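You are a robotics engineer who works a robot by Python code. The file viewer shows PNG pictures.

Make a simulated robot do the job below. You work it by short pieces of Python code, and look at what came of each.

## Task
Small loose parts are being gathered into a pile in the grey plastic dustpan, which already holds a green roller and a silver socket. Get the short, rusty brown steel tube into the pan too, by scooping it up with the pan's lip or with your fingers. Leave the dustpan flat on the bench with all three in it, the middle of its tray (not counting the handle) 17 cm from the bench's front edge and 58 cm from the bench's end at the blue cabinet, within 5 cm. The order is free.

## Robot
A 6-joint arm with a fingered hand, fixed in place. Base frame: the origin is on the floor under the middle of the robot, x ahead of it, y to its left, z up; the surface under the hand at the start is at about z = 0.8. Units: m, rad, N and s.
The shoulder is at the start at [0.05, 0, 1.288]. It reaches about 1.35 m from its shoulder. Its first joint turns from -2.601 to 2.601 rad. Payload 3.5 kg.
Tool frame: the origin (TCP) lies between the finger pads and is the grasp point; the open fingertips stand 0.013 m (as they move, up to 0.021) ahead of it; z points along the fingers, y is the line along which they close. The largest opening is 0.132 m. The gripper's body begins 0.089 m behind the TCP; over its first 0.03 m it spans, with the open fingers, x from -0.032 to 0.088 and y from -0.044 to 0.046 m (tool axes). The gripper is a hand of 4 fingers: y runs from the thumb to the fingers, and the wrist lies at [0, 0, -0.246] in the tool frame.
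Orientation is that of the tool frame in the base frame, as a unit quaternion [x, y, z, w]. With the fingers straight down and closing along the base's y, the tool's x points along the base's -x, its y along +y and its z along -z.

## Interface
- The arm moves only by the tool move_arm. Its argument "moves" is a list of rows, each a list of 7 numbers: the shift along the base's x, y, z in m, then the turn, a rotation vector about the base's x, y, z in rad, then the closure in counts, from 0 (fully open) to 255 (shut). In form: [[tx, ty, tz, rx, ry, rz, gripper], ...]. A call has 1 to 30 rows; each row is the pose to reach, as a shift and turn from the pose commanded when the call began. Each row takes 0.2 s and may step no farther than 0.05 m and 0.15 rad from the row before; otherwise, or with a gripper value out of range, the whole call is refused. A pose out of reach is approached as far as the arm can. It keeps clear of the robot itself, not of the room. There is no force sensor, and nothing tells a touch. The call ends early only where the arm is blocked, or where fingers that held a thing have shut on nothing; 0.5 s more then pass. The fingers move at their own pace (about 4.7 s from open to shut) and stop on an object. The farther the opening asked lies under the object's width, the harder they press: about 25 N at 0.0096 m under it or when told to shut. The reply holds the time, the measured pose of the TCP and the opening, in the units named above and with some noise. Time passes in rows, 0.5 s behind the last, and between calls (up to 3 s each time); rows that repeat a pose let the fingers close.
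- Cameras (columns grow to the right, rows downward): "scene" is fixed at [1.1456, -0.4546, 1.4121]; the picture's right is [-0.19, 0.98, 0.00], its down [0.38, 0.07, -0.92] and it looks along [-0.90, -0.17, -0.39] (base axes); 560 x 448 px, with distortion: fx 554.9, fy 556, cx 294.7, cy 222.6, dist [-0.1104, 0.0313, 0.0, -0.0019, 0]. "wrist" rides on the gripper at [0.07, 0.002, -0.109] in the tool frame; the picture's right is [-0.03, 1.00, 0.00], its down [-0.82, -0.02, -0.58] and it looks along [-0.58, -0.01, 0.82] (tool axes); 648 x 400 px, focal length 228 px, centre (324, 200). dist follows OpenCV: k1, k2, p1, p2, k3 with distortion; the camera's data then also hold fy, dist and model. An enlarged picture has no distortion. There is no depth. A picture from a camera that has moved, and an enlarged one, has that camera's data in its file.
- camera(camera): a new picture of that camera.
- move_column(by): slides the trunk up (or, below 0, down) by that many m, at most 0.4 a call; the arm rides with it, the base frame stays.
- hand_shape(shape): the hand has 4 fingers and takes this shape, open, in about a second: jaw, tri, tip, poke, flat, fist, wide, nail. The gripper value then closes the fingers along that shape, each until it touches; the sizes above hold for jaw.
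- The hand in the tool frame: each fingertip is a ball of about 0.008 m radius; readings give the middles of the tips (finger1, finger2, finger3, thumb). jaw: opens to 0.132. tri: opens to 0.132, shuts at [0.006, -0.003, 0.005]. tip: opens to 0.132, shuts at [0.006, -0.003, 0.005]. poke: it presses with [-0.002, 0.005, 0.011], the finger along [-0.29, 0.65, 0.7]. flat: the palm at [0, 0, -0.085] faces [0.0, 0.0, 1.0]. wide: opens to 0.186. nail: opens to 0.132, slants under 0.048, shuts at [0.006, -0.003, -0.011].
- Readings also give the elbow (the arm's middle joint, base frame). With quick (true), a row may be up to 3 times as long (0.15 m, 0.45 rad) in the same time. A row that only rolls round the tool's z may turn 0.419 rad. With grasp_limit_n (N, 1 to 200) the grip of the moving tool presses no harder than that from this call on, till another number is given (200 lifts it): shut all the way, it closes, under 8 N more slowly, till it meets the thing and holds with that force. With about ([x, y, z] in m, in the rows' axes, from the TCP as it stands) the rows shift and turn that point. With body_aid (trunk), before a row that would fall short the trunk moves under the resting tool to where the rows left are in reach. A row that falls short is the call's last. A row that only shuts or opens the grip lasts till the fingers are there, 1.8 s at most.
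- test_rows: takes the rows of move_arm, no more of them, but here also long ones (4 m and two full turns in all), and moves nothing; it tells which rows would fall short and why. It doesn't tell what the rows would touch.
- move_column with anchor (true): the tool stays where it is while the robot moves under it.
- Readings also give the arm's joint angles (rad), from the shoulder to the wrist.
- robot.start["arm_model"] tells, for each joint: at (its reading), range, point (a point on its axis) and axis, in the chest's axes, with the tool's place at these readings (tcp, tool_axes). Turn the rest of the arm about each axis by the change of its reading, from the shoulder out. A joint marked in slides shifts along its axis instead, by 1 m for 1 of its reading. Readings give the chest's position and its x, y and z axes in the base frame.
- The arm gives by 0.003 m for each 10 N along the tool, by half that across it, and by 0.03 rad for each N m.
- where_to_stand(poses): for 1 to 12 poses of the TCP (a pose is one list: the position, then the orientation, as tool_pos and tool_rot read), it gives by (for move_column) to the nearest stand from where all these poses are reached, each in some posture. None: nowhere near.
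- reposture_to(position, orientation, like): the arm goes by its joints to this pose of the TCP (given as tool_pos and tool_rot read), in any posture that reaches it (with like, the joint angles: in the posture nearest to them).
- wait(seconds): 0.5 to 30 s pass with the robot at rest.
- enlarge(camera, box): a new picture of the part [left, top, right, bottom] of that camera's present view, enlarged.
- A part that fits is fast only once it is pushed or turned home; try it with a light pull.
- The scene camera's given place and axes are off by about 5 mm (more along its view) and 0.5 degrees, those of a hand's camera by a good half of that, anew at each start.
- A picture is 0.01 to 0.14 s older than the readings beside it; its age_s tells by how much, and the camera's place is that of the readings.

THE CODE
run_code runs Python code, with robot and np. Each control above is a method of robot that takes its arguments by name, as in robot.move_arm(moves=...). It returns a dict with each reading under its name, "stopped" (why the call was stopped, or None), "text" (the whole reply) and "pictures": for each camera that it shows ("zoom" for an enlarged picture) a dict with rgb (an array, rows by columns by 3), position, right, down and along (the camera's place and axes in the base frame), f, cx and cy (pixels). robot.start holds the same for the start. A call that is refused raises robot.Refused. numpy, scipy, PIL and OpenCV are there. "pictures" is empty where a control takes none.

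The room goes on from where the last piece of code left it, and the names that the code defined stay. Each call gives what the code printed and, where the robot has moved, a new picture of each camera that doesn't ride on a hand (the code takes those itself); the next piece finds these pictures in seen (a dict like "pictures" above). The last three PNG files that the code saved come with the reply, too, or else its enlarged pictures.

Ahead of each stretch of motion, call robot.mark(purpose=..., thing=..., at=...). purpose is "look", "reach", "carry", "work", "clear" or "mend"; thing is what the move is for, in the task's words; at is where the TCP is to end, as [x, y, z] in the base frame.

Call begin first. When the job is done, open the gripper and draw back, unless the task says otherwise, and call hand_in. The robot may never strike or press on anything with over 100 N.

Request:
begin()

```text
The code runs in /workdir/runs/start0.
time: 0.0
tool_pos: [-0.1559, -0.7051, 1.041]
tool_rot: [0.0, 1.0, 0.0, 0.0]
grip_width: 0.1319
shape: jaw
fingertips: [[0.0179, 0.0741, 0.005], [-0.0182, 0.0736, 0.005], [-0.0189, -0.0736, 0.0049], [0.0183, -0.074, 0.0056]]
joint angles: [1.854, 0.0, 0.127, 0.127, 0.0, -1.571, 2.859]
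elbow: [-0.1289, -0.6085, 1.2858]
trunk travel left (down, up): [-0.953, 0.017]
chest position: [0.0, -0.0005, 1.2872]
chest axes: [[1.0, 0.0, 0.0], [0.0, 1.0, 0.0], [0.0, 0.0, 1.0]]
at 0 s; pictures: scene
```

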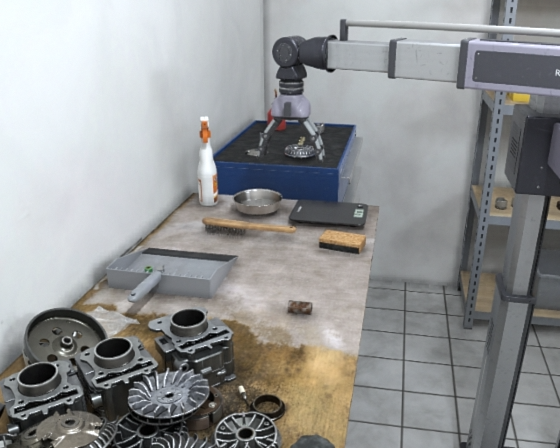

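```python
from PIL import Image
import json
s=robot.start
for k,v in s.items():
    if k not in('pictures',): print(k, v)
def save(p,name,scale=1):
    im=Image.fromarray(np.asarray(p['rgb']).astype(np.uint8))
    if scale!=1: im=im.resize((int(im.width*scale),int(im.height*scale)),Image.LANCZOS)
    im.save(name)
def info(p): return {k:v for k,v in p.items() if k!='rgb'}
sc=s['pictures']['scene']; print(info(sc))
save(sc,'scene.png',2)
w=robot.camera(camera='wrist'); w0=w['pictures']['wrist']; print(info(w0)); save(w0,'w0.png',2)
z=robot.enlarge(camera='scene',box=[90,220,330,330]); z0=z['pictures']['zoom']; print(info(z0),z0['rgb'].shape); save(z0,'z0.png')
```

```text
stopped None
text time: 0.0
tool_pos: [-0.1559, -0.7051, 1.041]
tool_rot: [0.0, 1.0, 0.0, 0.0]
grip_width: 0.1319
shape: jaw
fingertips: [[0.0179, 0.0741, 0.005], [-0.0182, 0.0736, 0.005], [-0.0189, -0.0736, 0.0049], [0.0183, -0.074, 0.0056]]
joint angles: [1.854, 0.0, 0.127, 0.127, 0.0, -1.571, 2.859]
elbow: [-0.1289, -0.6085, 1.2858]
trunk travel left (down, up): [-0.953, 0.017]
chest position: [0.0, -0.0005, 1.2872]
chest axes: [[1.0, 0.0, 0.0], [0.0, 1.0, 0.0], [0.0, 0.0, 1.0]]
time 0.0
tool_pos [-0.1559, -0.7051, 1.041]
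tool_rot [0.0, 1.0, 0.0, 0.0]
grip_width 0.1319
shape jaw
fingertips [[0.0179, 0.0741, 0.005], [-0.0182, 0.0736, 0.005], [-0.0189, -0.0736, 0.0049], [0.0183, -0.074, 0.0056]]
joint angles [1.854, 0.0, 0.127, 0.127, 0.0, -1.571, 2.859]
elbow [-0.1289, -0.6085, 1.2858]
trunk travel left (down, up) [-0.953, 0.017]
chest position [0.0, -0.0005, 1.2872]
chest axes [[1.0, 0.0, 0.0], [0.0, 1.0, 0.0], [0.0, 0.0, 1.0]]
arm_model {'at': [1.85424, 0.0, 0.12741, 0.12741, 0.0, -1.5708, 2.85815], 'range': [[-2.56563, 2.56563], [0.0, 0.0], [0.0, 0.31416], [0.0, 0.31416], [-2.86234, 2.86234], [-2.00713, 2.00713], [-3.00197, 3.00197]], 'point': [[0.05, 0.0, -0.11], [0.05, 0.0, 0.0], [-0.0863, -0.4679, 0.0], [-0.1275, -0.6094, 0.0], [-0.1275, -0.6094, 0.0], [-0.1555, -0.7054, 0.0], [-0.1555, -0.7054, -0.065]], 'axis': [[0.0, 0.0, -1.0], [0.0, 0.0, 0.0], [-0.2797, -0.9601, 0.0], [-0.2797, -0.9601, 0.0], [-0.2797, -0.9601, 0.0], [-0.9601, 0.2797, 0.0], [0.0, 0.0, -1.0]], 'slides': [False, False, True, True, False, False, False], 'tcp': [-0.1555, -0.7054, -0.2463], 'tool_axes': [[-1.0, 0.0, 0.0], [0.0, 1.0, 0.0], [0.0, 0.0, -1.0]]}
{'position': array([ 1.1456, -0.4546,  1.4121]), 'right': array([-0.1895,  0.9819,  0.    ]), 'down': array([ 0.3826,  0.0738, -0.921 ]), 'along': array([-0.9043, -0.1745, -0.3897]), 'f': 554.9, 'cx': 294.7, 'cy': 222.6, 'fy': 556.0, 'dist': array([-0.1104,  0.0313,  0.    , -0.0019,  0.    ]), 'model': 'radial', 'age_s': 0.089}
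{'position': array([-0.2254, -0.7027,  1.1512]), 'right': array([0.0263, 0.9997, 0.0013]), 'down': array([ 0.8158, -0.0223,  0.5779]), 'along': array([ 0.5777, -0.0142, -0.8161]), 'f': 228.2, 'cx': 324.0, 'cy': 200.0, 'age_s': 0.046}
{'position': array([ 1.1456, -0.4546,  1.4121]), 'right': array([-0.1895,  0.9819,  0.    ]), 'down': array([ 0.3826,  0.0738, -0.921 ]), 'along': array([-0.9043, -0.1745, -0.3897]), 'f': 1275.3, 'cx': 478.2, 'cy': 100.3, 'age_s': 0.089} (445, 560, 3)
at 0 s; pictures: scene.png, w0.png, z0.png
```

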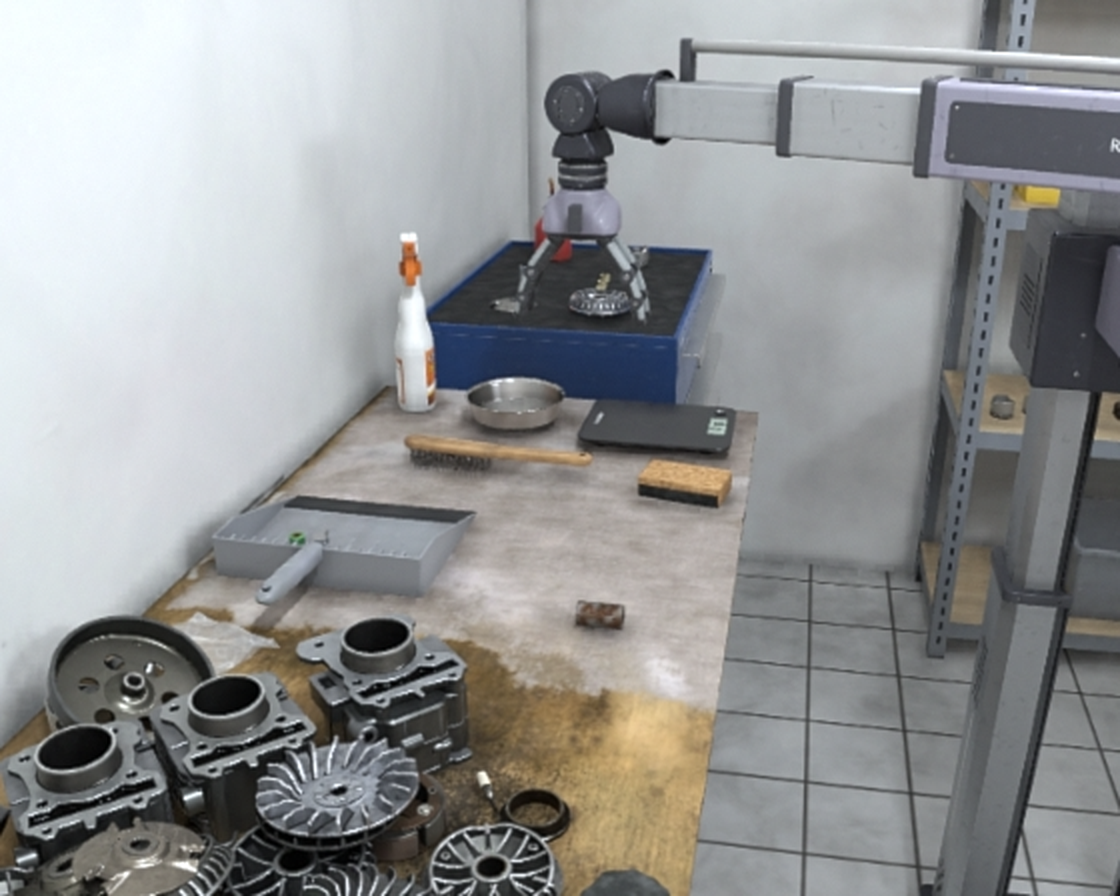

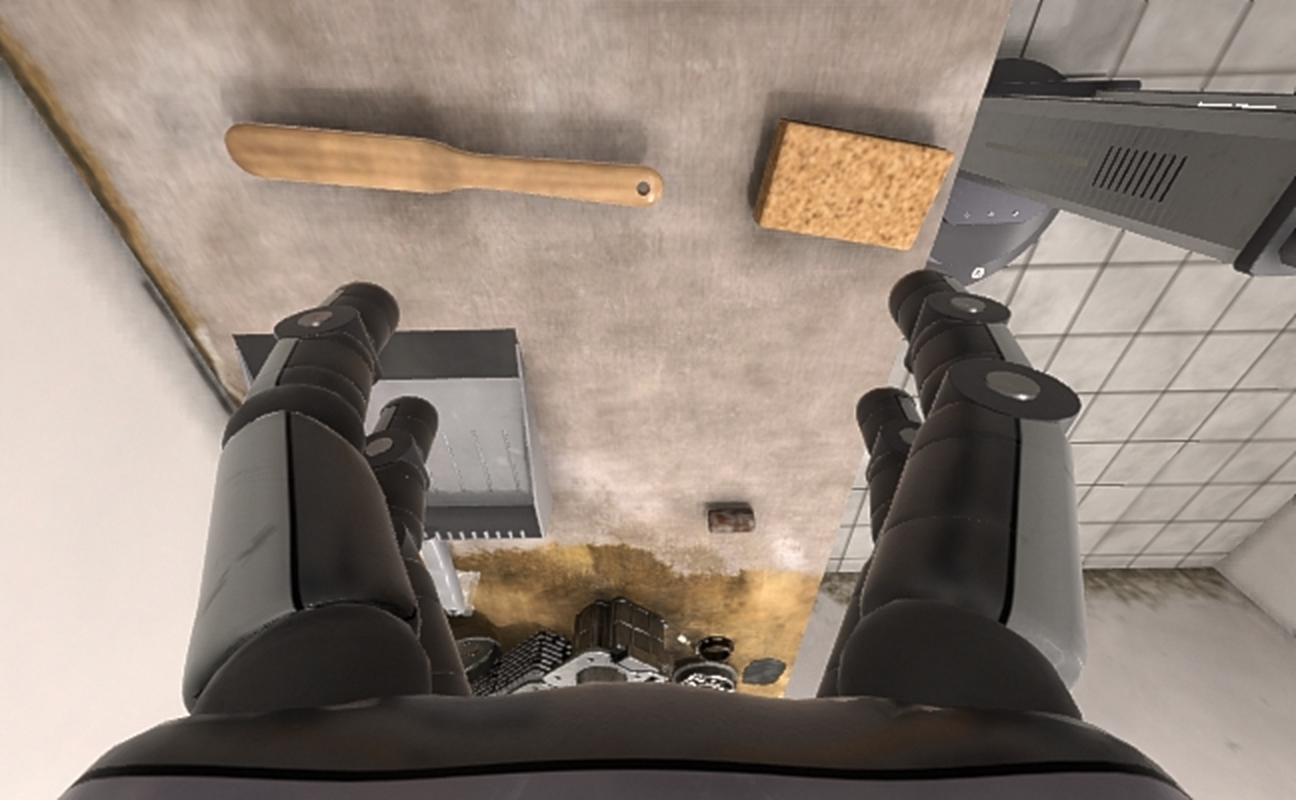

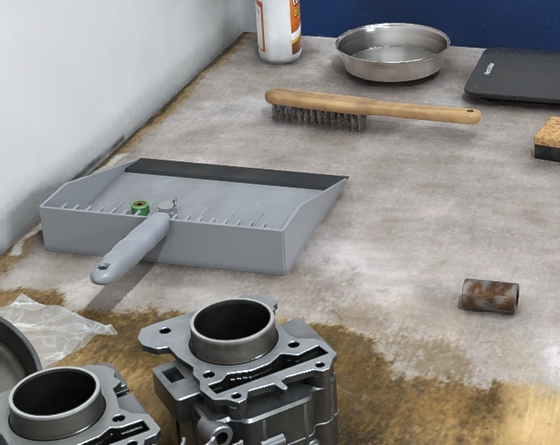

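```python
import cv2
def ray(p,u,v):
    if 'dist' in p:
        K=np.array([[p['f'],0,p['cx']],[0,p.get('fy',p['f']),p['cy']],[0,0,1]])
        x,y=cv2.undistortPoints(np.array([[[u,v]]],float),K,np.array(p['dist'],float))[0,0]
    else:
        x=(u-p['cx'])/p['f']; y=(v-p['cy'])/p['f']
    d=np.array(p['along'])+x*np.array(p['right'])+y*np.array(p['down'])
    return np.array(p['position']),d/np.linalg.norm(d)
def onz(p,u,v,z=0.8):
    o,d=ray(p,u,v); return o+d*(z-o[2])/d[2]
def proj(p,P):
    q=np.array(P)-p['position']; zc=q@p['along']; x=q@p['right']/zc; y=q@p['down']/zc
    if 'dist' in p:
        k1,k2,p1,p2,k3=p['dist']; r2=x*x+y*y; f=1+k1*r2+k2*r2*r2
        x,y=x*f+2*p1*x*y+p2*(r2+2*x*x), y*f+p1*(r2+2*y*y)+2*p2*x*y
        return np.array([p['cx']+p['f']*x,p['cy']+p['fy']*y])
    return np.array([p['cx']+p['f']*x,p['cy']+p['f']*y])
def tri(obs):
    A=np.zeros((3,3));b=np.zeros(3);R=[]
    for p,u,v in obs:
        o,d=ray(p,u,v);M=np.eye(3)-np.outer(d,d);A+=M;b+=M@o;R.append((o,M))
    X=np.linalg.solve(A,b)
    return X,[float(np.linalg.norm(M@(X-o))) for o,M in R]
def zoom(cam,box,name,scale=2):
    z=robot.enlarge(camera=cam,box=box)['pictures']['zoom']; save(z,name,scale); print(name,z['rgb'].shape,z['f'],z['cx'],z['cy']); return z
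zp=zoom('scene',[100,220,245,335],'zp.png')
zt=zoom('scene',[255,270,345,342],'zt.png')
ze=zoom('scene',[180,160,390,328],'ze.png')
np.set_printoptions(precision=4,suppress=True)
```

```text
zp.png (445, 560, 3) 2098.2 747.9 12.0
zt.png (445, 560, 3) 3404.7 246.7 -290.6
ze.png (445, 560, 3) 1463.7 305.5 165.7
at 0 s; pictures: zp.png, zt.png, ze.png
```

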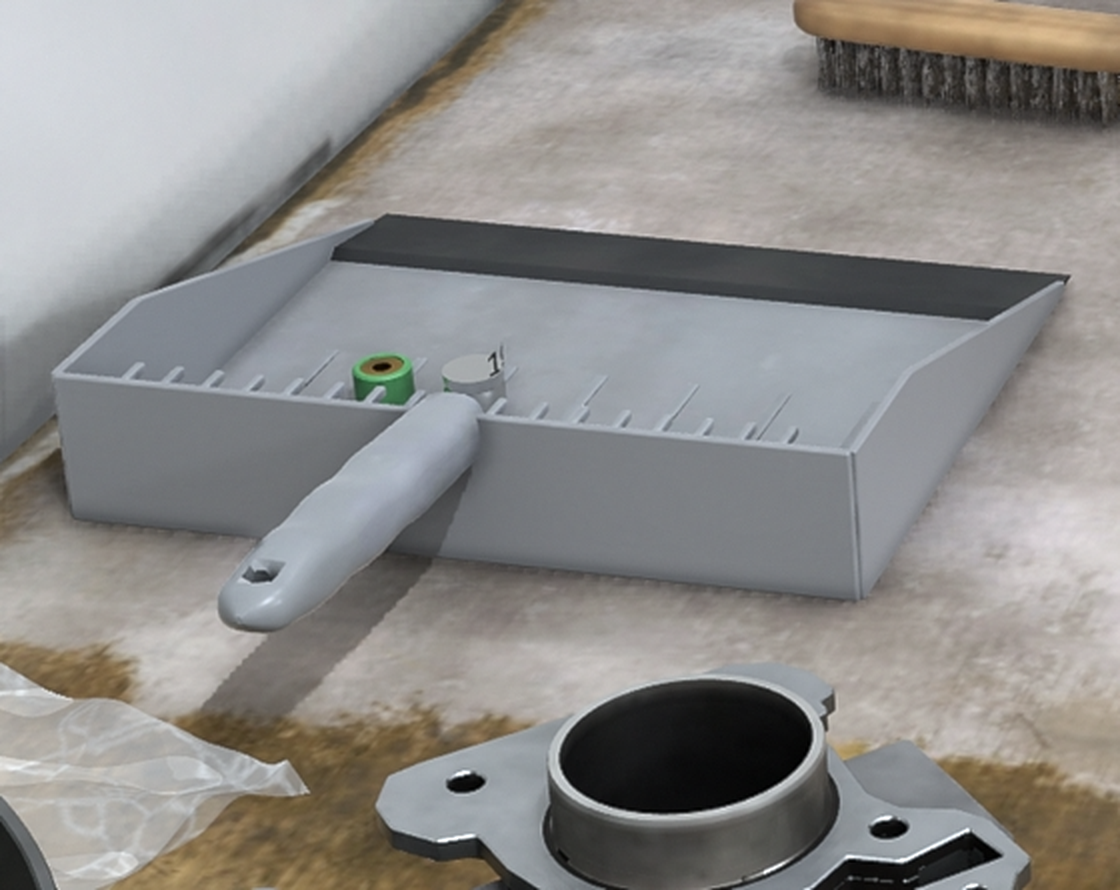

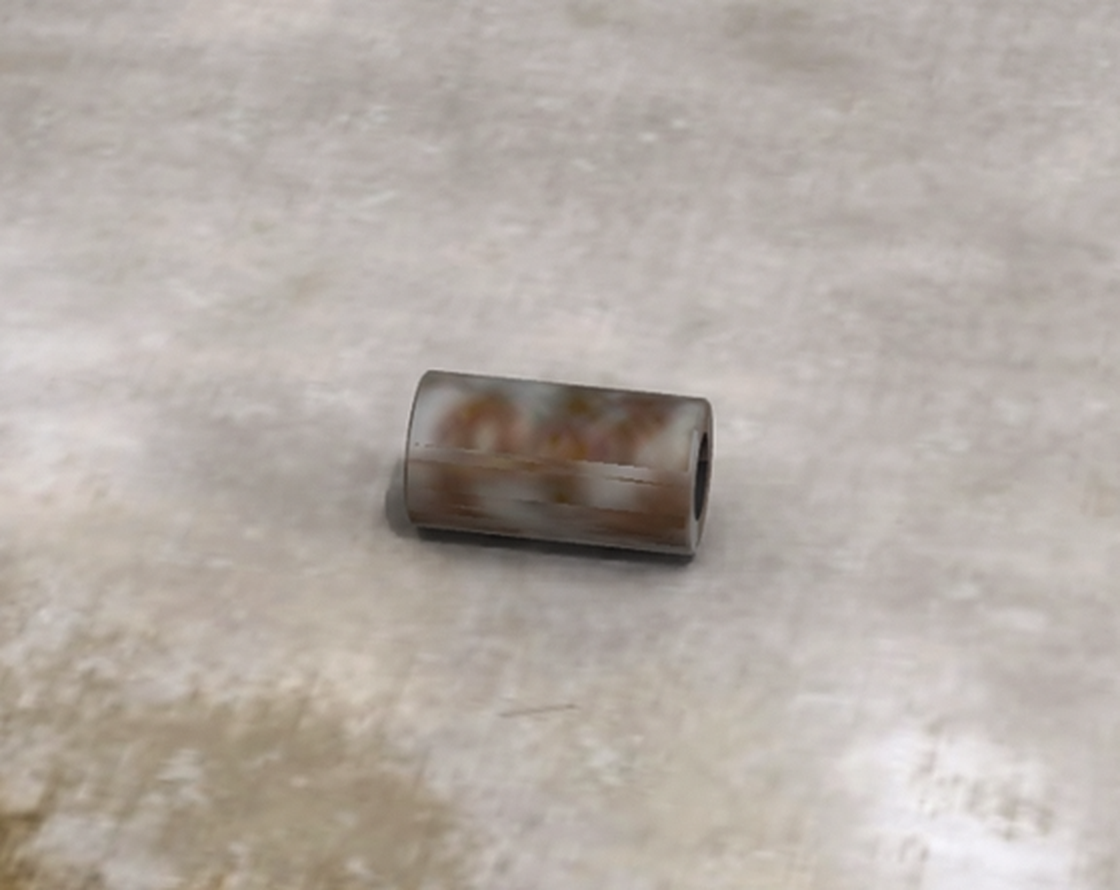

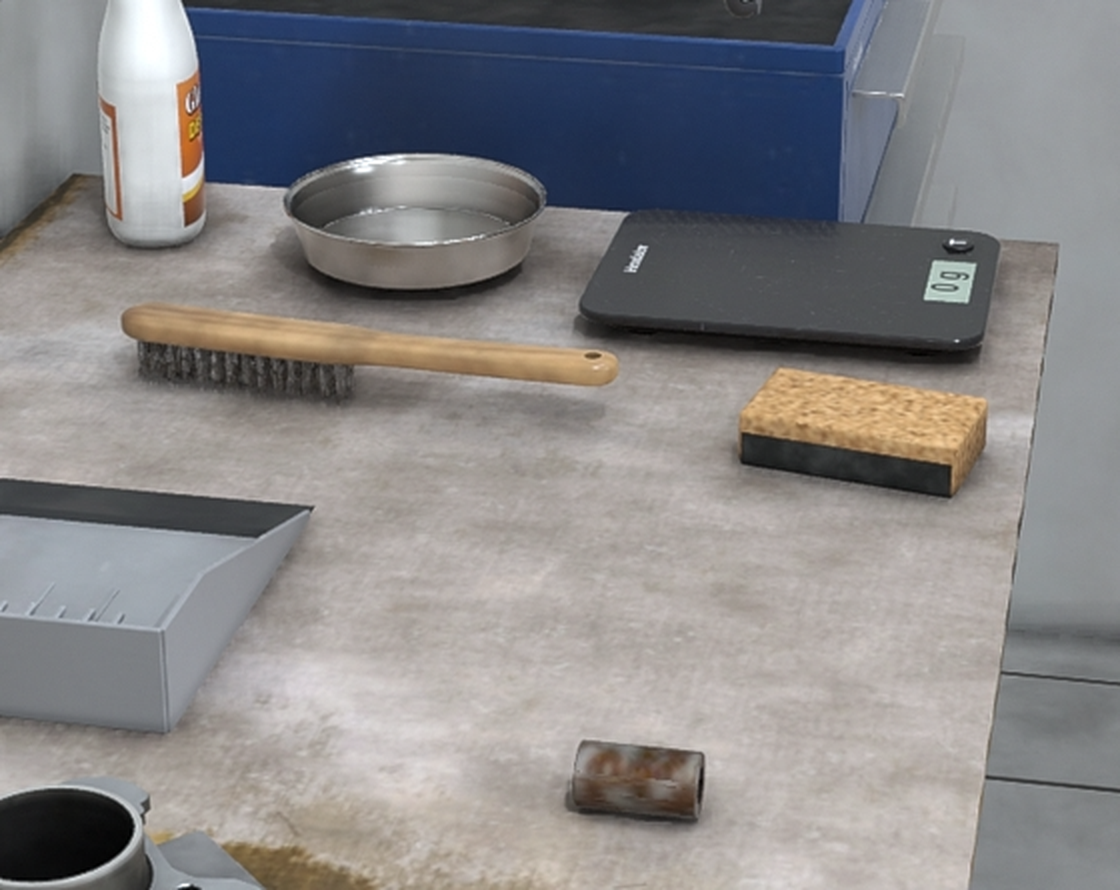

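```python
def H(p,u,v,s=2): return (p,(u+0.5)/s-0.5,(v+0.5)/s-0.5)
print('bench far corners',onz(*H(ze,1058,243)),onz(*H(ze,73,174)))
print('front edge',onz(*H(ze,971,885)),onz(*H(ze,1020,520)),onz(*H(sc,692,890)))
print('front edge wrist',onz(*H(w0,1012,5)),onz(*H(w0,925,265)),onz(*H(w0,822,575)),onz(*H(w0,783,695)))
print('lip R',tri([H(zp,1070,276),H(w0,516,329)]))
print('lip L',tri([H(zp,384,214),H(w0,233,335)]))
print('back top R',tri([H(zp,853,453),H(w0,541,537)]))
print('tube',tri([H(zt,560,463),H(w0,731,519)]))
print('sponge',tri([H(ze,779,368),H(w0,783,120)]),tri([H(ze,987,399),H(w0,953,151)]),tri([H(ze,952,445),H(w0,908,250)]))
print('brush hole',tri([H(ze,593,355),H(w0,644,188)]))
for n,uv in dict(lipR=(1070,276),lipL=(384,214),backR=(862,600),backL=(75,518)).items(): print(n,onz(*H(zp,*uv)))
wz1=zoom('wrist',[170,150,400,330],'wz1.png')
wz2=zoom('wrist',[325,230,405,285],'wz2.png')
```

```text
bench far corners [-0.4532 -0.5002  0.8   ] [-0.4567 -1.101   0.8   ]
front edge [ 0.2169 -0.498   0.8   ] [-0.0901 -0.4992  0.8   ] [ 0.5322 -0.4963  0.8   ]
front edge wrist [-0.2543 -0.4888  0.8   ] [-0.1003 -0.4899  0.8   ] [ 0.3059 -0.4917  0.8   ] [ 0.6564 -0.4917  0.8   ]
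lip R (array([-0.0501, -0.8252,  0.7939]), [0.0037801803708393893, 0.003780180370839519])
lip L (array([-0.0515, -1.0707,  0.7939]), [0.0016551188274498633, 0.0016551188274497235])
back top R (array([ 0.1645, -0.8262,  0.8441]), [0.001052937153111098, 0.0010529371531114516])
tube (array([ 0.1828, -0.6246,  0.8096]), [0.004449901253718822, 0.004449901253718607])
sponge (array([-0.2008, -0.624 ,  0.8204]), [0.004345583716521793, 0.004345583716521975]) (array([-0.1809, -0.5168,  0.8232]), [0.0061918733073673005, 0.006191873307367265]) (array([-0.1198, -0.5283,  0.8253]), [0.0067799798539211805, 0.006779979853920947])
brush hole (array([-0.1666, -0.7119,  0.8336]), [0.005238844325876229, 0.00523884432587623])
lipR [-0.0405 -0.8258  0.8   ]
lipL [-0.042  -1.0669  0.8   ]
backR [ 0.1691 -0.8256  0.8   ]
backL [ 0.1683 -1.0672  0.8   ]
wz1.png (400, 648, 3) 507.0 410.7 111.1
wz2.png (400, 648, 3) 1659.4 25.8 -218.2
at 0 s; pictures: wz1.png, wz2.png
```

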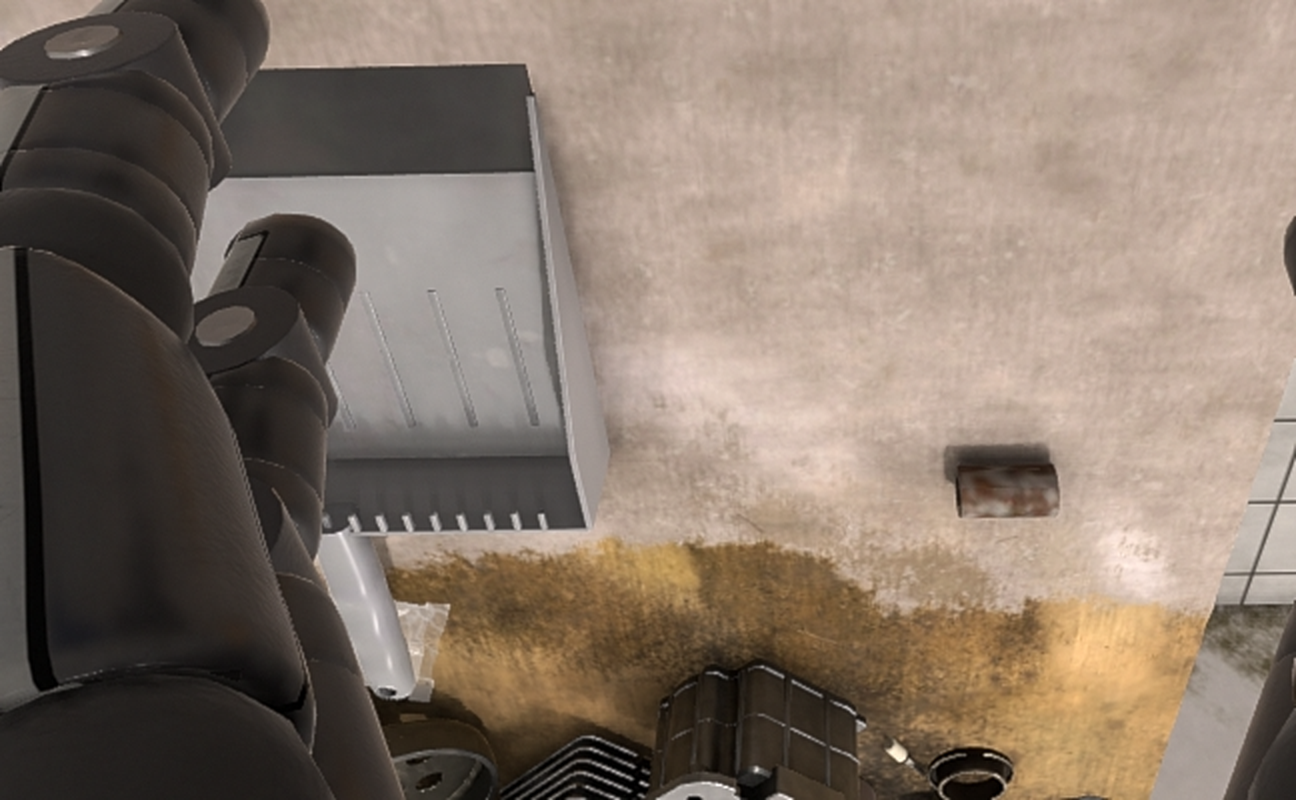

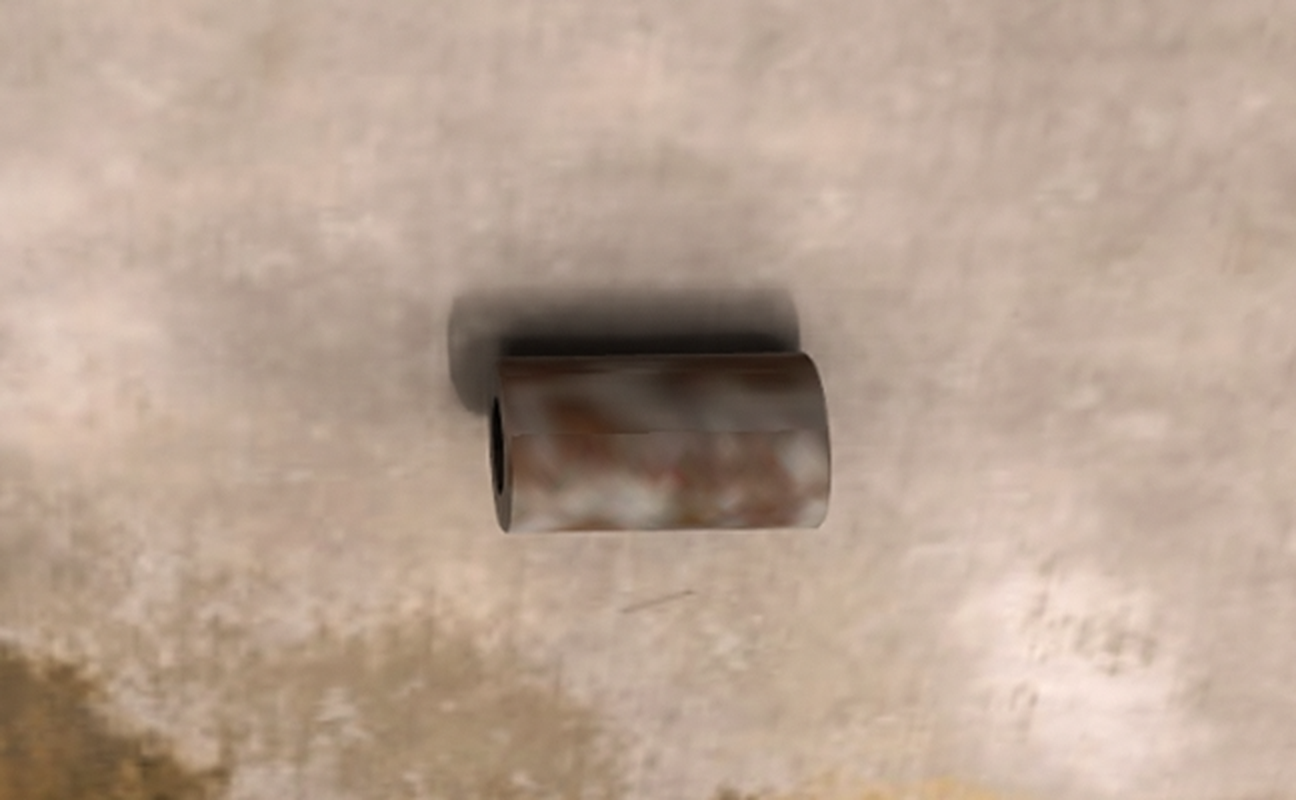

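```python
from scipy.spatial.transform import Rotation as Rot
print('handle hole',tri([H(zp,261,571),H(wz1,389,692)]))
print('handle root top',tri([H(zp,450,396),H(wz1,335,530)]))
print('back top R',tri([H(zp,853,453),H(wz1,588,527)]))
print('lipR',tri([H(zp,1070,276),H(wz1,526,64)]))
print('rib',tri([H(zp,789,395),H(wz1,500,289)]),tri([H(zp,697,385),H(wz1,432,290)]))
print('scratch',tri([H(zt,577,707),H(wz2,693,592)]),tri([H(zt,500,715),H(wz2,622,611)]))
print('tube',tri([H(zt,560,463),H(wz2,660,442)]), onz(*H(wz2,660,442),0.813))
zc=zoom('scene',[10,280,250,440],'zc.png')
for r in ([[0.339,0.083,-0.14,0,0,np.pi/2,140]],[[0.339,0.083,-0.14,0,0,np.pi/2,140],[0.339,0.083,-0.22,0,0,np.pi/2,140],[0.339,0.083,-0.14,0,0,np.pi/2,140],[0.26,-0.2,-0.14,0,0,3.14,140],[0.26,-0.2,-0.22,0,0,3.14,140],[0.37,-0.24,-0.18,0,0,3.14,140],[0.43,0.04,-0.18,0,0,3.14,140]]):
    print(robot.test_rows(moves=r)['text'])
```

```text
handle hole (array([ 0.2797, -0.9454,  0.8585]), [0.0016903145795457832, 0.0016903145795459122])
handle root top (array([ 0.1626, -0.9447,  0.8471]), [0.003604906795742422, 0.003604906795742484])
back top R (array([ 0.1656, -0.8249,  0.8443]), [0.0020019552256643177, 0.002001955225664302])
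lipR (array([-0.0502, -0.8255,  0.7939]), [0.0034970030428010247, 0.003497003042800817])
rib (array([ 0.0639, -0.8704,  0.7983]), [0.015545210125093868, 0.015545210125093982]) (array([ 0.064 , -0.9011,  0.7981]), [0.015056787911047803, 0.01505678791104763])
scratch (array([ 0.2374, -0.6119,  0.7989]), [0.004361097559107992, 0.004361097559107939]) (array([ 0.2422, -0.6234,  0.799 ]), [0.0044375073302092135, 0.004437507330209158])
tube (array([ 0.185 , -0.6238,  0.811 ]), [0.004844687884364952, 0.004844687884364742]) [ 0.1818 -0.6195  0.813 ]
zc.png (445, 560, 3) 1234.2 659.5 -92.9
would fall short: row 1 (row 1: the arm can't take that pose from this posture; short by 0.373 m and 1.553 rad; no clear posture reaches the last pose from here; with body_aid the robot looks for a place from which the rows are in reach)
fingertips at the last pose, as now bent (base frame): [[0.11, -0.64, 0.897], [0.11, -0.604, 0.897], [0.258, -0.604, 0.897], [0.258, -0.64, 0.897]]
would fall short: row 1, 2, 3, 4, 5, 6, 7 (row 1: the arm can't take that pose from this posture; short by 0.373 m and 1.553 rad; no clear posture reaches the last pose from here; with body_aid the robot looks for a place from which the rows are in reach)
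fingertips at the last pose, as now bent (base frame): [[0.292, -0.739, 0.857], [0.256, -0.739, 0.857], [0.257, -0.591, 0.857], [0.293, -0.591, 0.857]]
at 0 s; pictures: scene, zc.png
```

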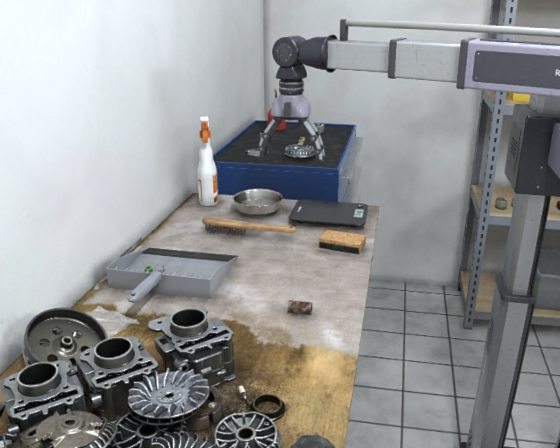

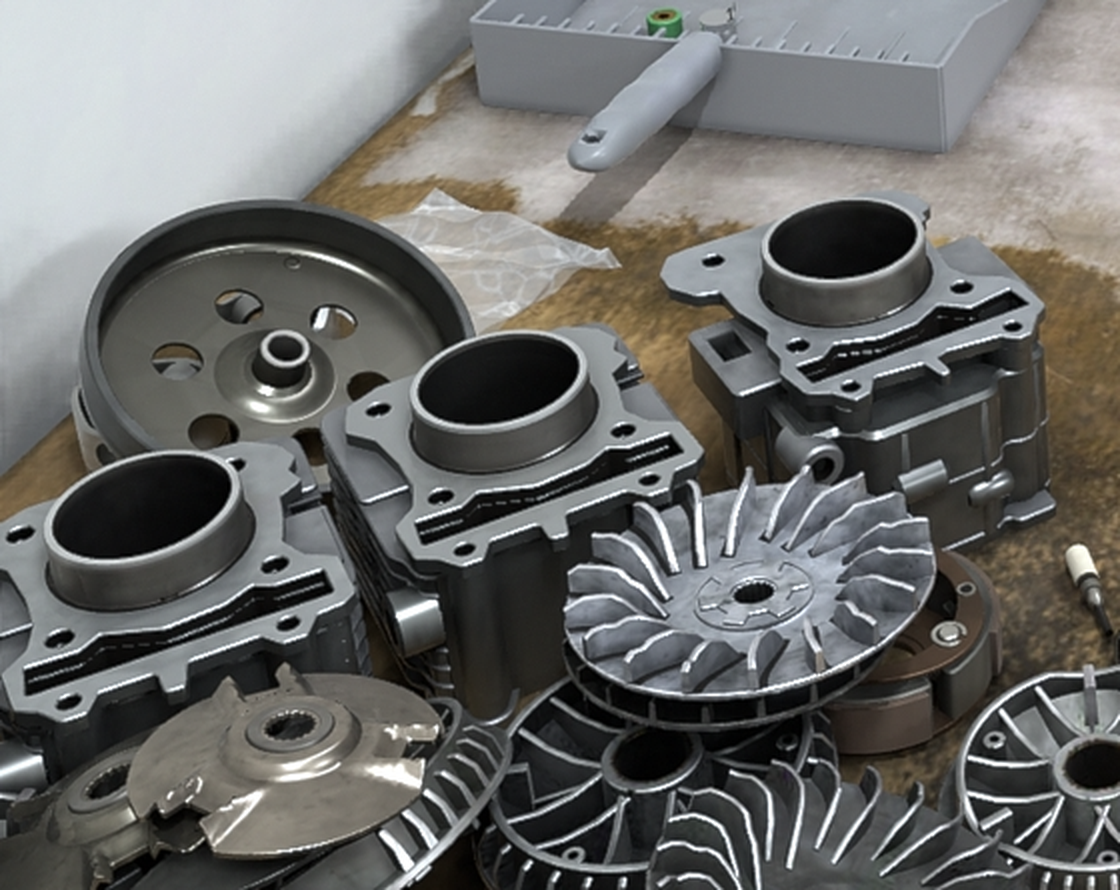

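```python
def T(r): 
    print(r, '->', robot.test_rows(moves=r)['text'].split('\n')[0])
for dz in (0,-0.01,-0.02,-0.03,-0.04,-0.05,-0.07,-0.1):
    T([[0.339,0.083,dz,0,0,1.5708,140]])
for dz in (-0.02,-0.05,-0.08,-0.14,0.015):
    T([[0,0,dz,0,0,0,0]])
R0=Rot.from_quat([0,1,0,0])
def Q(yaw): return (Rot.from_euler('z',yaw)*R0).as_quat()
for P,y in (([0.183,-0.622,0.82],np.pi/2),([0.183,-0.622,0.90],np.pi/2),([0.1,-0.88,0.82],np.pi),([0.22,-0.945,0.85],np.pi),([0.29,-0.665,0.85],np.pi)):
    print(P,robot.where_to_stand(poses=[list(P)+list(Q(y))])['text'])
```

```text
[[0.339, 0.083, 0, 0, 0, 1.5708, 140]] -> every row is in reach
[[0.339, 0.083, -0.01, 0, 0, 1.5708, 140]] -> would fall short: row 1 (row 1: the arm can't take that pose from this posture; short by 0.264 m and 1.187 rad; no clear posture reaches the last pose from here; with body_aid the robot looks for a place from which the rows are in reach)
[[0.339, 0.083, -0.02, 0, 0, 1.5708, 140]] -> would fall short: row 1 (row 1: the arm can't take that pose from this posture; short by 0.307 m and 1.379 rad; no clear posture reaches the last pose from here; with body_aid the robot looks for a place from which the rows are in reach)
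[[0.339, 0.083, -0.03, 0, 0, 1.5708, 140]] -> would fall short: row 1 (row 1: the arm can't take that pose from this posture; short by 0.319 m and 1.431 rad; no clear posture reaches the last pose from here; with body_aid the robot looks for a place from which the rows are in reach)
[[0.339, 0.083, -0.04, 0, 0, 1.5708, 140]] -> would fall short: row 1 (row 1: the arm can't take that pose from this posture; short by 0.33 m and 1.484 rad; no clear posture reaches the last pose from here; with body_aid the robot looks for a place from which the rows are in reach)
[[0.339, 0.083, -0.05, 0, 0, 1.5708, 140]] -> would fall short: row 1 (row 1: the arm can't take that pose from this posture; short by 0.342 m and 1.518 rad; the last pose is in reach with the trunk moved by -0.05 m; with body_aid the robot looks for a place from which the rows are in reach)
[[0.339, 0.083, -0.07, 0, 0, 1.5708, 140]] -> would fall short: row 1 (row 1: the arm can't take that pose from this posture; short by 0.345 m and 1.518 rad; no clear posture reaches the last pose from here; with body_aid the robot looks for a place from which the rows are in reach)
[[0.339, 0.083, -0.1, 0, 0, 1.5708, 140]] -> would fall short: row 1 (row 1: the arm can't take that pose from this posture; short by 0.358 m and 1.553 rad; the last pose is in reach with the trunk moved by -0.1 m; with body_aid the robot looks for a place from which the rows are in reach)
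[[0, 0, -0.02, 0, 0, 0, 0]] -> would fall short: row 1 (row 1: the arm can't take that pose from this posture; short by 0.02 m and 0.0 rad; no clear posture reaches the last pose from here; with body_aid the robot looks for a place from which the rows are in reach)
[[0, 0, -0.05, 0, 0, 0, 0]] -> would fall short: row 1 (row 1: the arm can't take that pose from this posture; short by 0.049 m and 0.0 rad; the last pose is in reach with the trunk moved by -0.05 m; with body_aid the robot looks for a place from which the rows are in reach)
[[0, 0, -0.08, 0, 0, 0, 0]] -> would fall short: row 1 (row 1: the arm can't take that pose from this posture; short by 0.079 m and 0.0 rad; no clear posture reaches the last pose from here; with body_aid the robot looks for a place from which the rows are in reach)
[[0, 0, -0.14, 0, 0, 0, 0]] -> would fall short: row 1 (row 1: the arm can't take that pose from this posture; short by 0.139 m and 0.0 rad; no clear posture reaches the last pose from here; with body_aid the robot looks for a place from which the rows are in reach)
[[0, 0, 0.015, 0, 0, 0, 0]] -> would fall short: row 1 (row 1: the arm can't take that pose from this posture; short by 0.015 m and 0.0 rad; no clear posture reaches the last pose from here; with body_aid the robot looks for a place from which the rows are in reach)
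[0.183, -0.622, 0.82] by: None
[0.183, -0.622, 0.9] by: None
[0.1, -0.88, 0.82] by: None
[0.22, -0.945, 0.85] by: None
[0.29, -0.665, 0.85] by: None
at 0 s; pictures: scene
```

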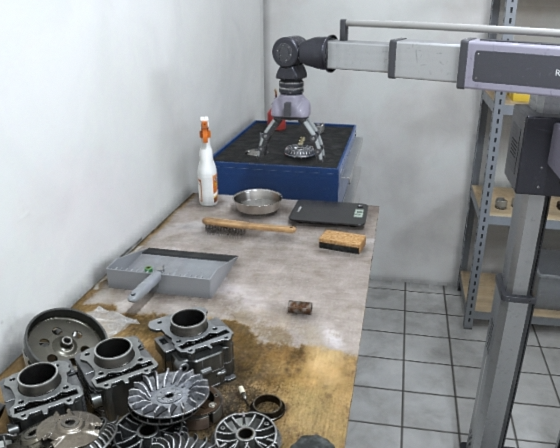

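```python
T([[0.339,0.083,0,0,0,1.5708,140],[0.26,-0.18,0,0,0,3.14,140],[0.38,-0.24,0,0,0,3.14,140],[0.45,0.04,0,0,0,3.14,140]])
cmd=dict(x=-0.1556,y=-0.7054,yaw=0.0,g=0)
def show(r):
    print({k:r[k] for k in('time','stopped','tool_pos','tool_rot','grip_width','fingertips','joint angles','chest position')})
def ease(n):
    t=np.arange(1,n+1)/n; return 0.5-0.5*np.cos(np.pi*t)
def go(x,y,yaw,g,n,**kw):
    rows=[[float((x-cmd['x'])*s),float((y-cmd['y'])*s),0,0,0,float((yaw-cmd['yaw'])*s),g] for s in ease(n)]
    r=robot.move_arm(moves=rows,**kw); cmd.update(x=x,y=y,yaw=yaw,g=g); show(r); return r
robot.mark(purpose='reach',thing='rusty brown steel tube',at=[0.183,-0.621,0.82])
r=go(0.183,-0.621,np.pi/2,140,18)
w1=robot.camera(camera='wrist')['pictures']['wrist']; save(w1,'w1.png',2); print(info(w1))
print(proj(w1,[0.183,-0.621,0.813]))
```

```text
[[0.339, 0.083, 0, 0, 0, 1.5708, 140], [0.26, -0.18, 0, 0, 0, 3.14, 140], [0.38, -0.24, 0, 0, 0, 3.14, 140], [0.45, 0.04, 0, 0, 0, 3.14, 140]] -> would fall short: row 3, 4 (row 3: the arm can't take that pose from this posture; short by 0.011 m and 0.0 rad; another posture of the arm reaches the last pose; with body_aid the robot looks for a place from which the rows are in reach)
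{'time': 3.9, 'stopped': None, 'tool_pos': [0.1837, -0.6205, 1.0423], 'tool_rot': [0.707, -0.707, -0.001, 0.001], 'grip_width': 0.0591, 'fingertips': [[0.0184, 0.038, 0.0049], [-0.0177, 0.0376, 0.005], [-0.0178, -0.0384, 0.0048], [0.0175, -0.0378, 0.0055]], 'joint angles': [1.358, 0.0, 0.077, 0.077, -0.003, -1.571, 1.782], 'chest position': [0.0001, -0.0005, 1.2872]}
{'position': array([ 0.181 , -0.691 ,  1.1502]), 'right': array([-0.9997,  0.0244,  0.0045]), 'down': array([0.0225, 0.8171, 0.5761]), 'along': array([ 0.0104,  0.576 , -0.8174]), 'f': 228.2, 'cx': 324.0, 'cy': 200.0, 'age_s': 0.036}
[322.6936 101.0415]
at 4 s; pictures: scene, w1.png
```

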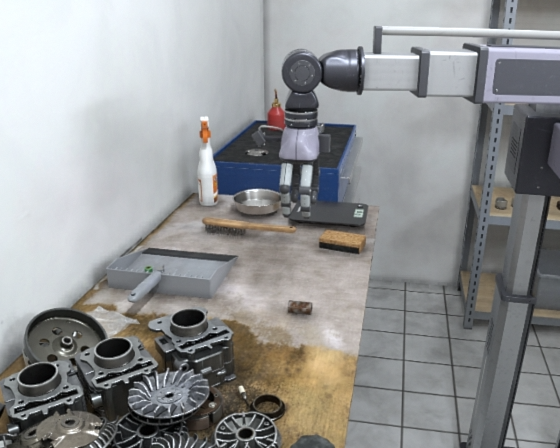

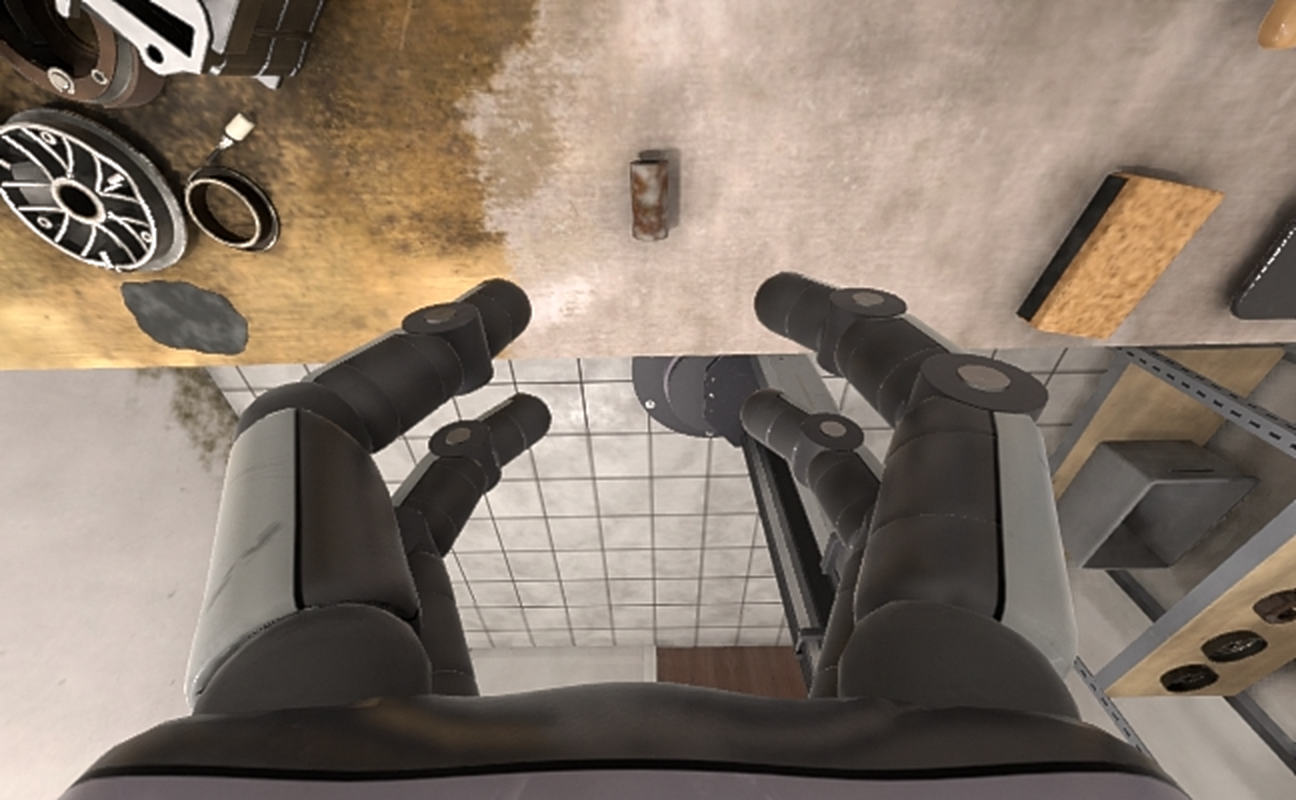

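```python
wz3=zoom('wrist',[270,65,380,133],'wz3.png')
def rel(x,y,yaw,g=140): return [round(x-cmd['x'],4),round(y-cmd['y'],4),0,0,0,round(yaw-cmd['yaw'],4),g]
T([rel(0.1,-0.88,np.pi)])
T([rel(0.1,-0.88,np.pi),rel(0.22,-0.945,np.pi)])
T([rel(0.22,-0.945,np.pi)])
T([rel(0.20,-0.945,np.pi)])
T([rel(0.19,-0.945,np.pi)])
T([rel(0.22,-1.0,np.pi)])
T([rel(0.22,-0.945,np.pi/2)])
T([rel(0.22,-0.945,np.pi),rel(0.29,-0.665,np.pi)])
```

```text
wz3.png (400, 648, 3) 1342.2 318.1 794.1
[[-0.083, -0.259, 0, 0, 0, 1.5708, 140]] -> every row is in reach
[[-0.083, -0.259, 0, 0, 0, 1.5708, 140], [0.037, -0.324, 0, 0, 0, 1.5708, 140]] -> every row is in reach
[[0.037, -0.324, 0, 0, 0, 1.5708, 140]] -> every row is in reach
[[0.017, -0.324, 0, 0, 0, 1.5708, 140]] -> every row is in reach
[[0.007, -0.324, 0, 0, 0, 1.5708, 140]] -> every row is in reach
[[0.037, -0.379, 0, 0, 0, 1.5708, 140]] -> every row is in reach
[[0.037, -0.324, 0, 0, 0, 0.0, 140]] -> every row is in reach
[[0.037, -0.324, 0, 0, 0, 1.5708, 140], [0.107, -0.044, 0, 0, 0, 1.5708, 140]] -> would fall short: row 2 (row 2: the arm can't take that pose from this posture; short by 0.072 m and 0.0 rad; another posture of the arm reaches the last pose; with body_aid the robot looks for a place from which the rows are in reach)
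at 4 s; pictures: scene, wz3.png
```

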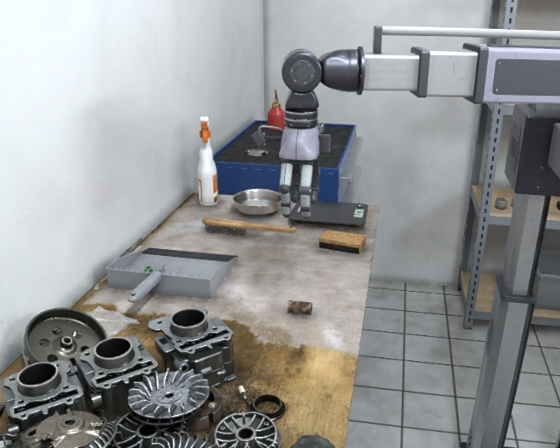

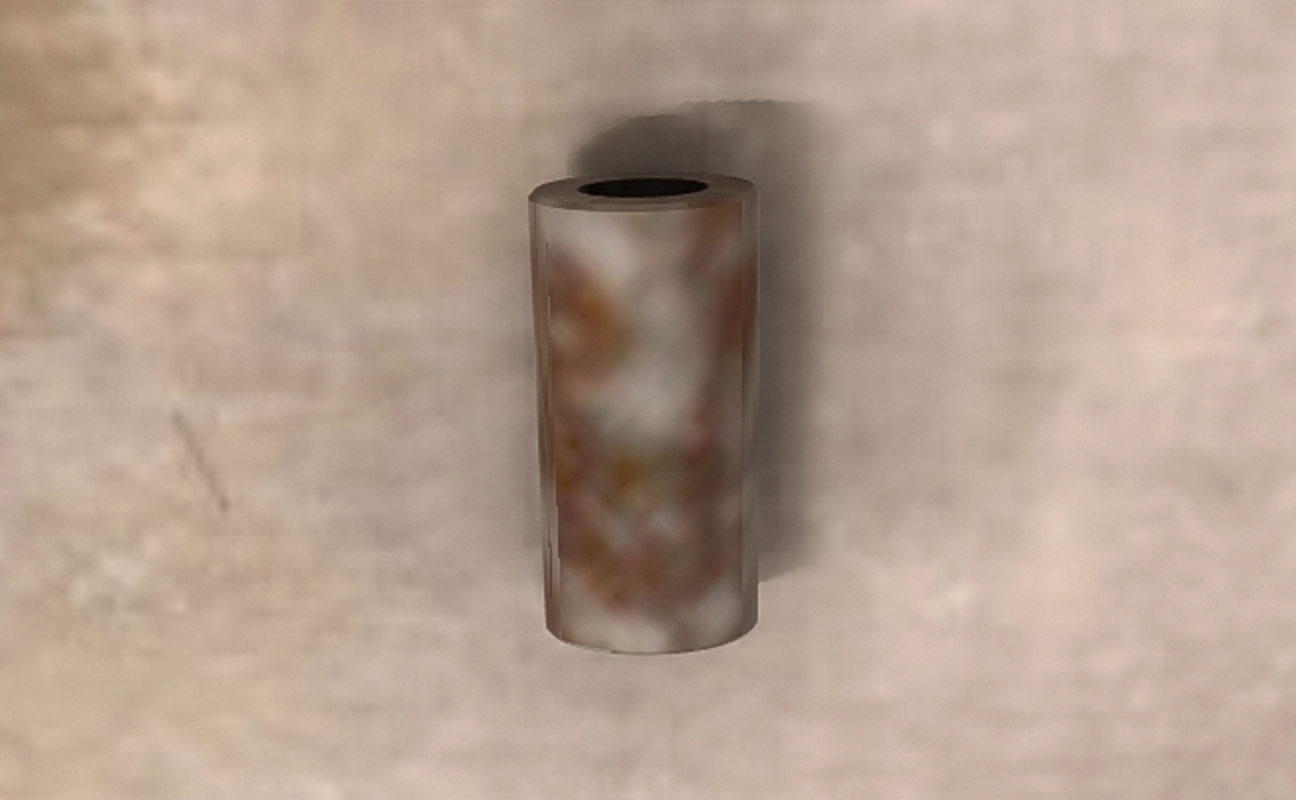

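```python
print('scratch',tri([H(wz3,226,511),H(wz2,693,592)]),tri([H(wz3,176,413),H(wz2,622,611)]))
print('endA',tri([H(wz3,643,191),H(wz2,499,445)]))
print('endB',tri([H(wz3,652,622),H(wz2,815,440)]))
for z in(0.811,0.813,0.815): print(onz(*H(wz3,643,191),z),onz(*H(wz3,652,622),z), onz(*H(wz3,529,197),z),onz(*H(wz3,758,190),z))
print('sponge',tri([H(w1,1222,194),H(w0,783,120)]),tri([H(w1,1028,323),H(w0,908,250)]),tri([H(w1,1129,175),H(w0,760,226)]))
print('edge',onz(*H(w1,10,370)),onz(*H(w1,600,357)),onz(*H(w1,1200,344)))
print('cyl',onz(*H(w1,278,88)),onz(*H(w1,325,3)),onz(*H(w1,295,72)))
rows=[rel(0.22,-0.945,np.pi)]+[rel(0.22+0.07*s,-0.945+0.28*s,np.pi) for s in ease(25)]
print(robot.test_rows(moves=rows)['text'])
```

```text
scratch (array([ 0.2322, -0.6093,  0.8022]), [0.0007439133332021539, 0.000743913333202061]) (array([ 0.237 , -0.6206,  0.8021]), [0.0007901895154819018, 0.0007901895154820291])
endA (array([ 0.1799, -0.6451,  0.8146]), [0.0006105623973789427, 0.0006105623973788586])
endB (array([ 0.1798, -0.5975,  0.8145]), [0.0011617775920527444, 0.001161777592052504])
[ 0.1799 -0.6453  0.811 ] [ 0.1799 -0.5977  0.811 ] [ 0.1928 -0.645   0.811 ] [ 0.1669 -0.6451  0.811 ]
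[ 0.1799 -0.6455  0.813 ] [ 0.1799 -0.5983  0.813 ] [ 0.1927 -0.6453  0.813 ] [ 0.167  -0.6453  0.813 ]
[ 0.1799 -0.6458  0.815 ] [ 0.1799 -0.5988  0.815 ] [ 0.1927 -0.6455  0.815 ] [ 0.1671 -0.6456  0.815 ]
sponge (array([-0.2018, -0.6195,  0.8231]), [0.0007602446186019839, 0.0007602446186019428]) (array([-0.1192, -0.5216,  0.8201]), [0.003289031672925214, 0.0032890316729252012]) (array([-0.1381, -0.6286,  0.8184]), [0.0024586981830173613, 0.0024586981830174316])
edge [ 0.7527 -0.4931  0.8   ] [ 0.2269 -0.4922  0.8   ] [-0.2949 -0.491   0.8   ]
cyl [ 0.4134 -0.6919  0.8   ] [ 0.3662 -0.7315  0.8   ] [ 0.3988 -0.6998  0.8   ]
every row is in reach
fingertips at the last pose, as now bent (base frame): [[0.308, -0.703, 1.037], [0.272, -0.703, 1.037], [0.272, -0.627, 1.037], [0.308, -0.627, 1.037]]
at 4 s; pictures: scene
```

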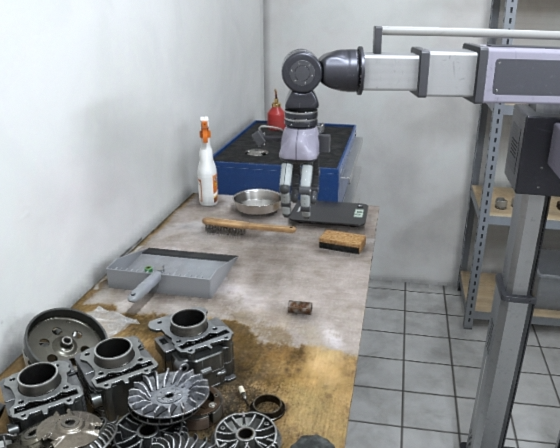

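```python
robot.mark(purpose='reach',thing='rusty brown steel tube',at=[0.181,-0.622,0.8175])
r=robot.move_column(by=-0.2235); show(r)
w2=robot.camera(camera='wrist')['pictures']['wrist']; save(w2,'w2.png',2); print(info(w2))
zt2=zoom('scene',[255,260,345,332],'zt2.png')
```

```text
{'time': 6.8, 'stopped': None, 'tool_pos': [0.1834, -0.6198, 0.8173], 'tool_rot': [0.707, -0.707, 0.0, 0.001], 'grip_width': 0.0591, 'fingertips': [[0.0184, 0.038, 0.0049], [-0.0177, 0.0376, 0.005], [-0.0178, -0.0384, 0.0048], [0.0175, -0.0378, 0.0055]], 'joint angles': [1.36, 0.0, 0.077, 0.077, -0.002, -1.571, 1.784], 'chest position': [0.0, 0.0002, 1.0628]}
{'position': array([ 0.1807, -0.6906,  0.9268]), 'right': array([-0.9997,  0.0257,  0.002 ]), 'down': array([0.0222, 0.8167, 0.5766]), 'along': array([ 0.0131,  0.5765, -0.817 ]), 'f': 228.2, 'cx': 324.0, 'cy': 200.0, 'age_s': 0.048}
zt2.png (445, 560, 3) 3408.8 246.9 -229.4
at 7 s; pictures: scene, w2.png, zt2.png
```

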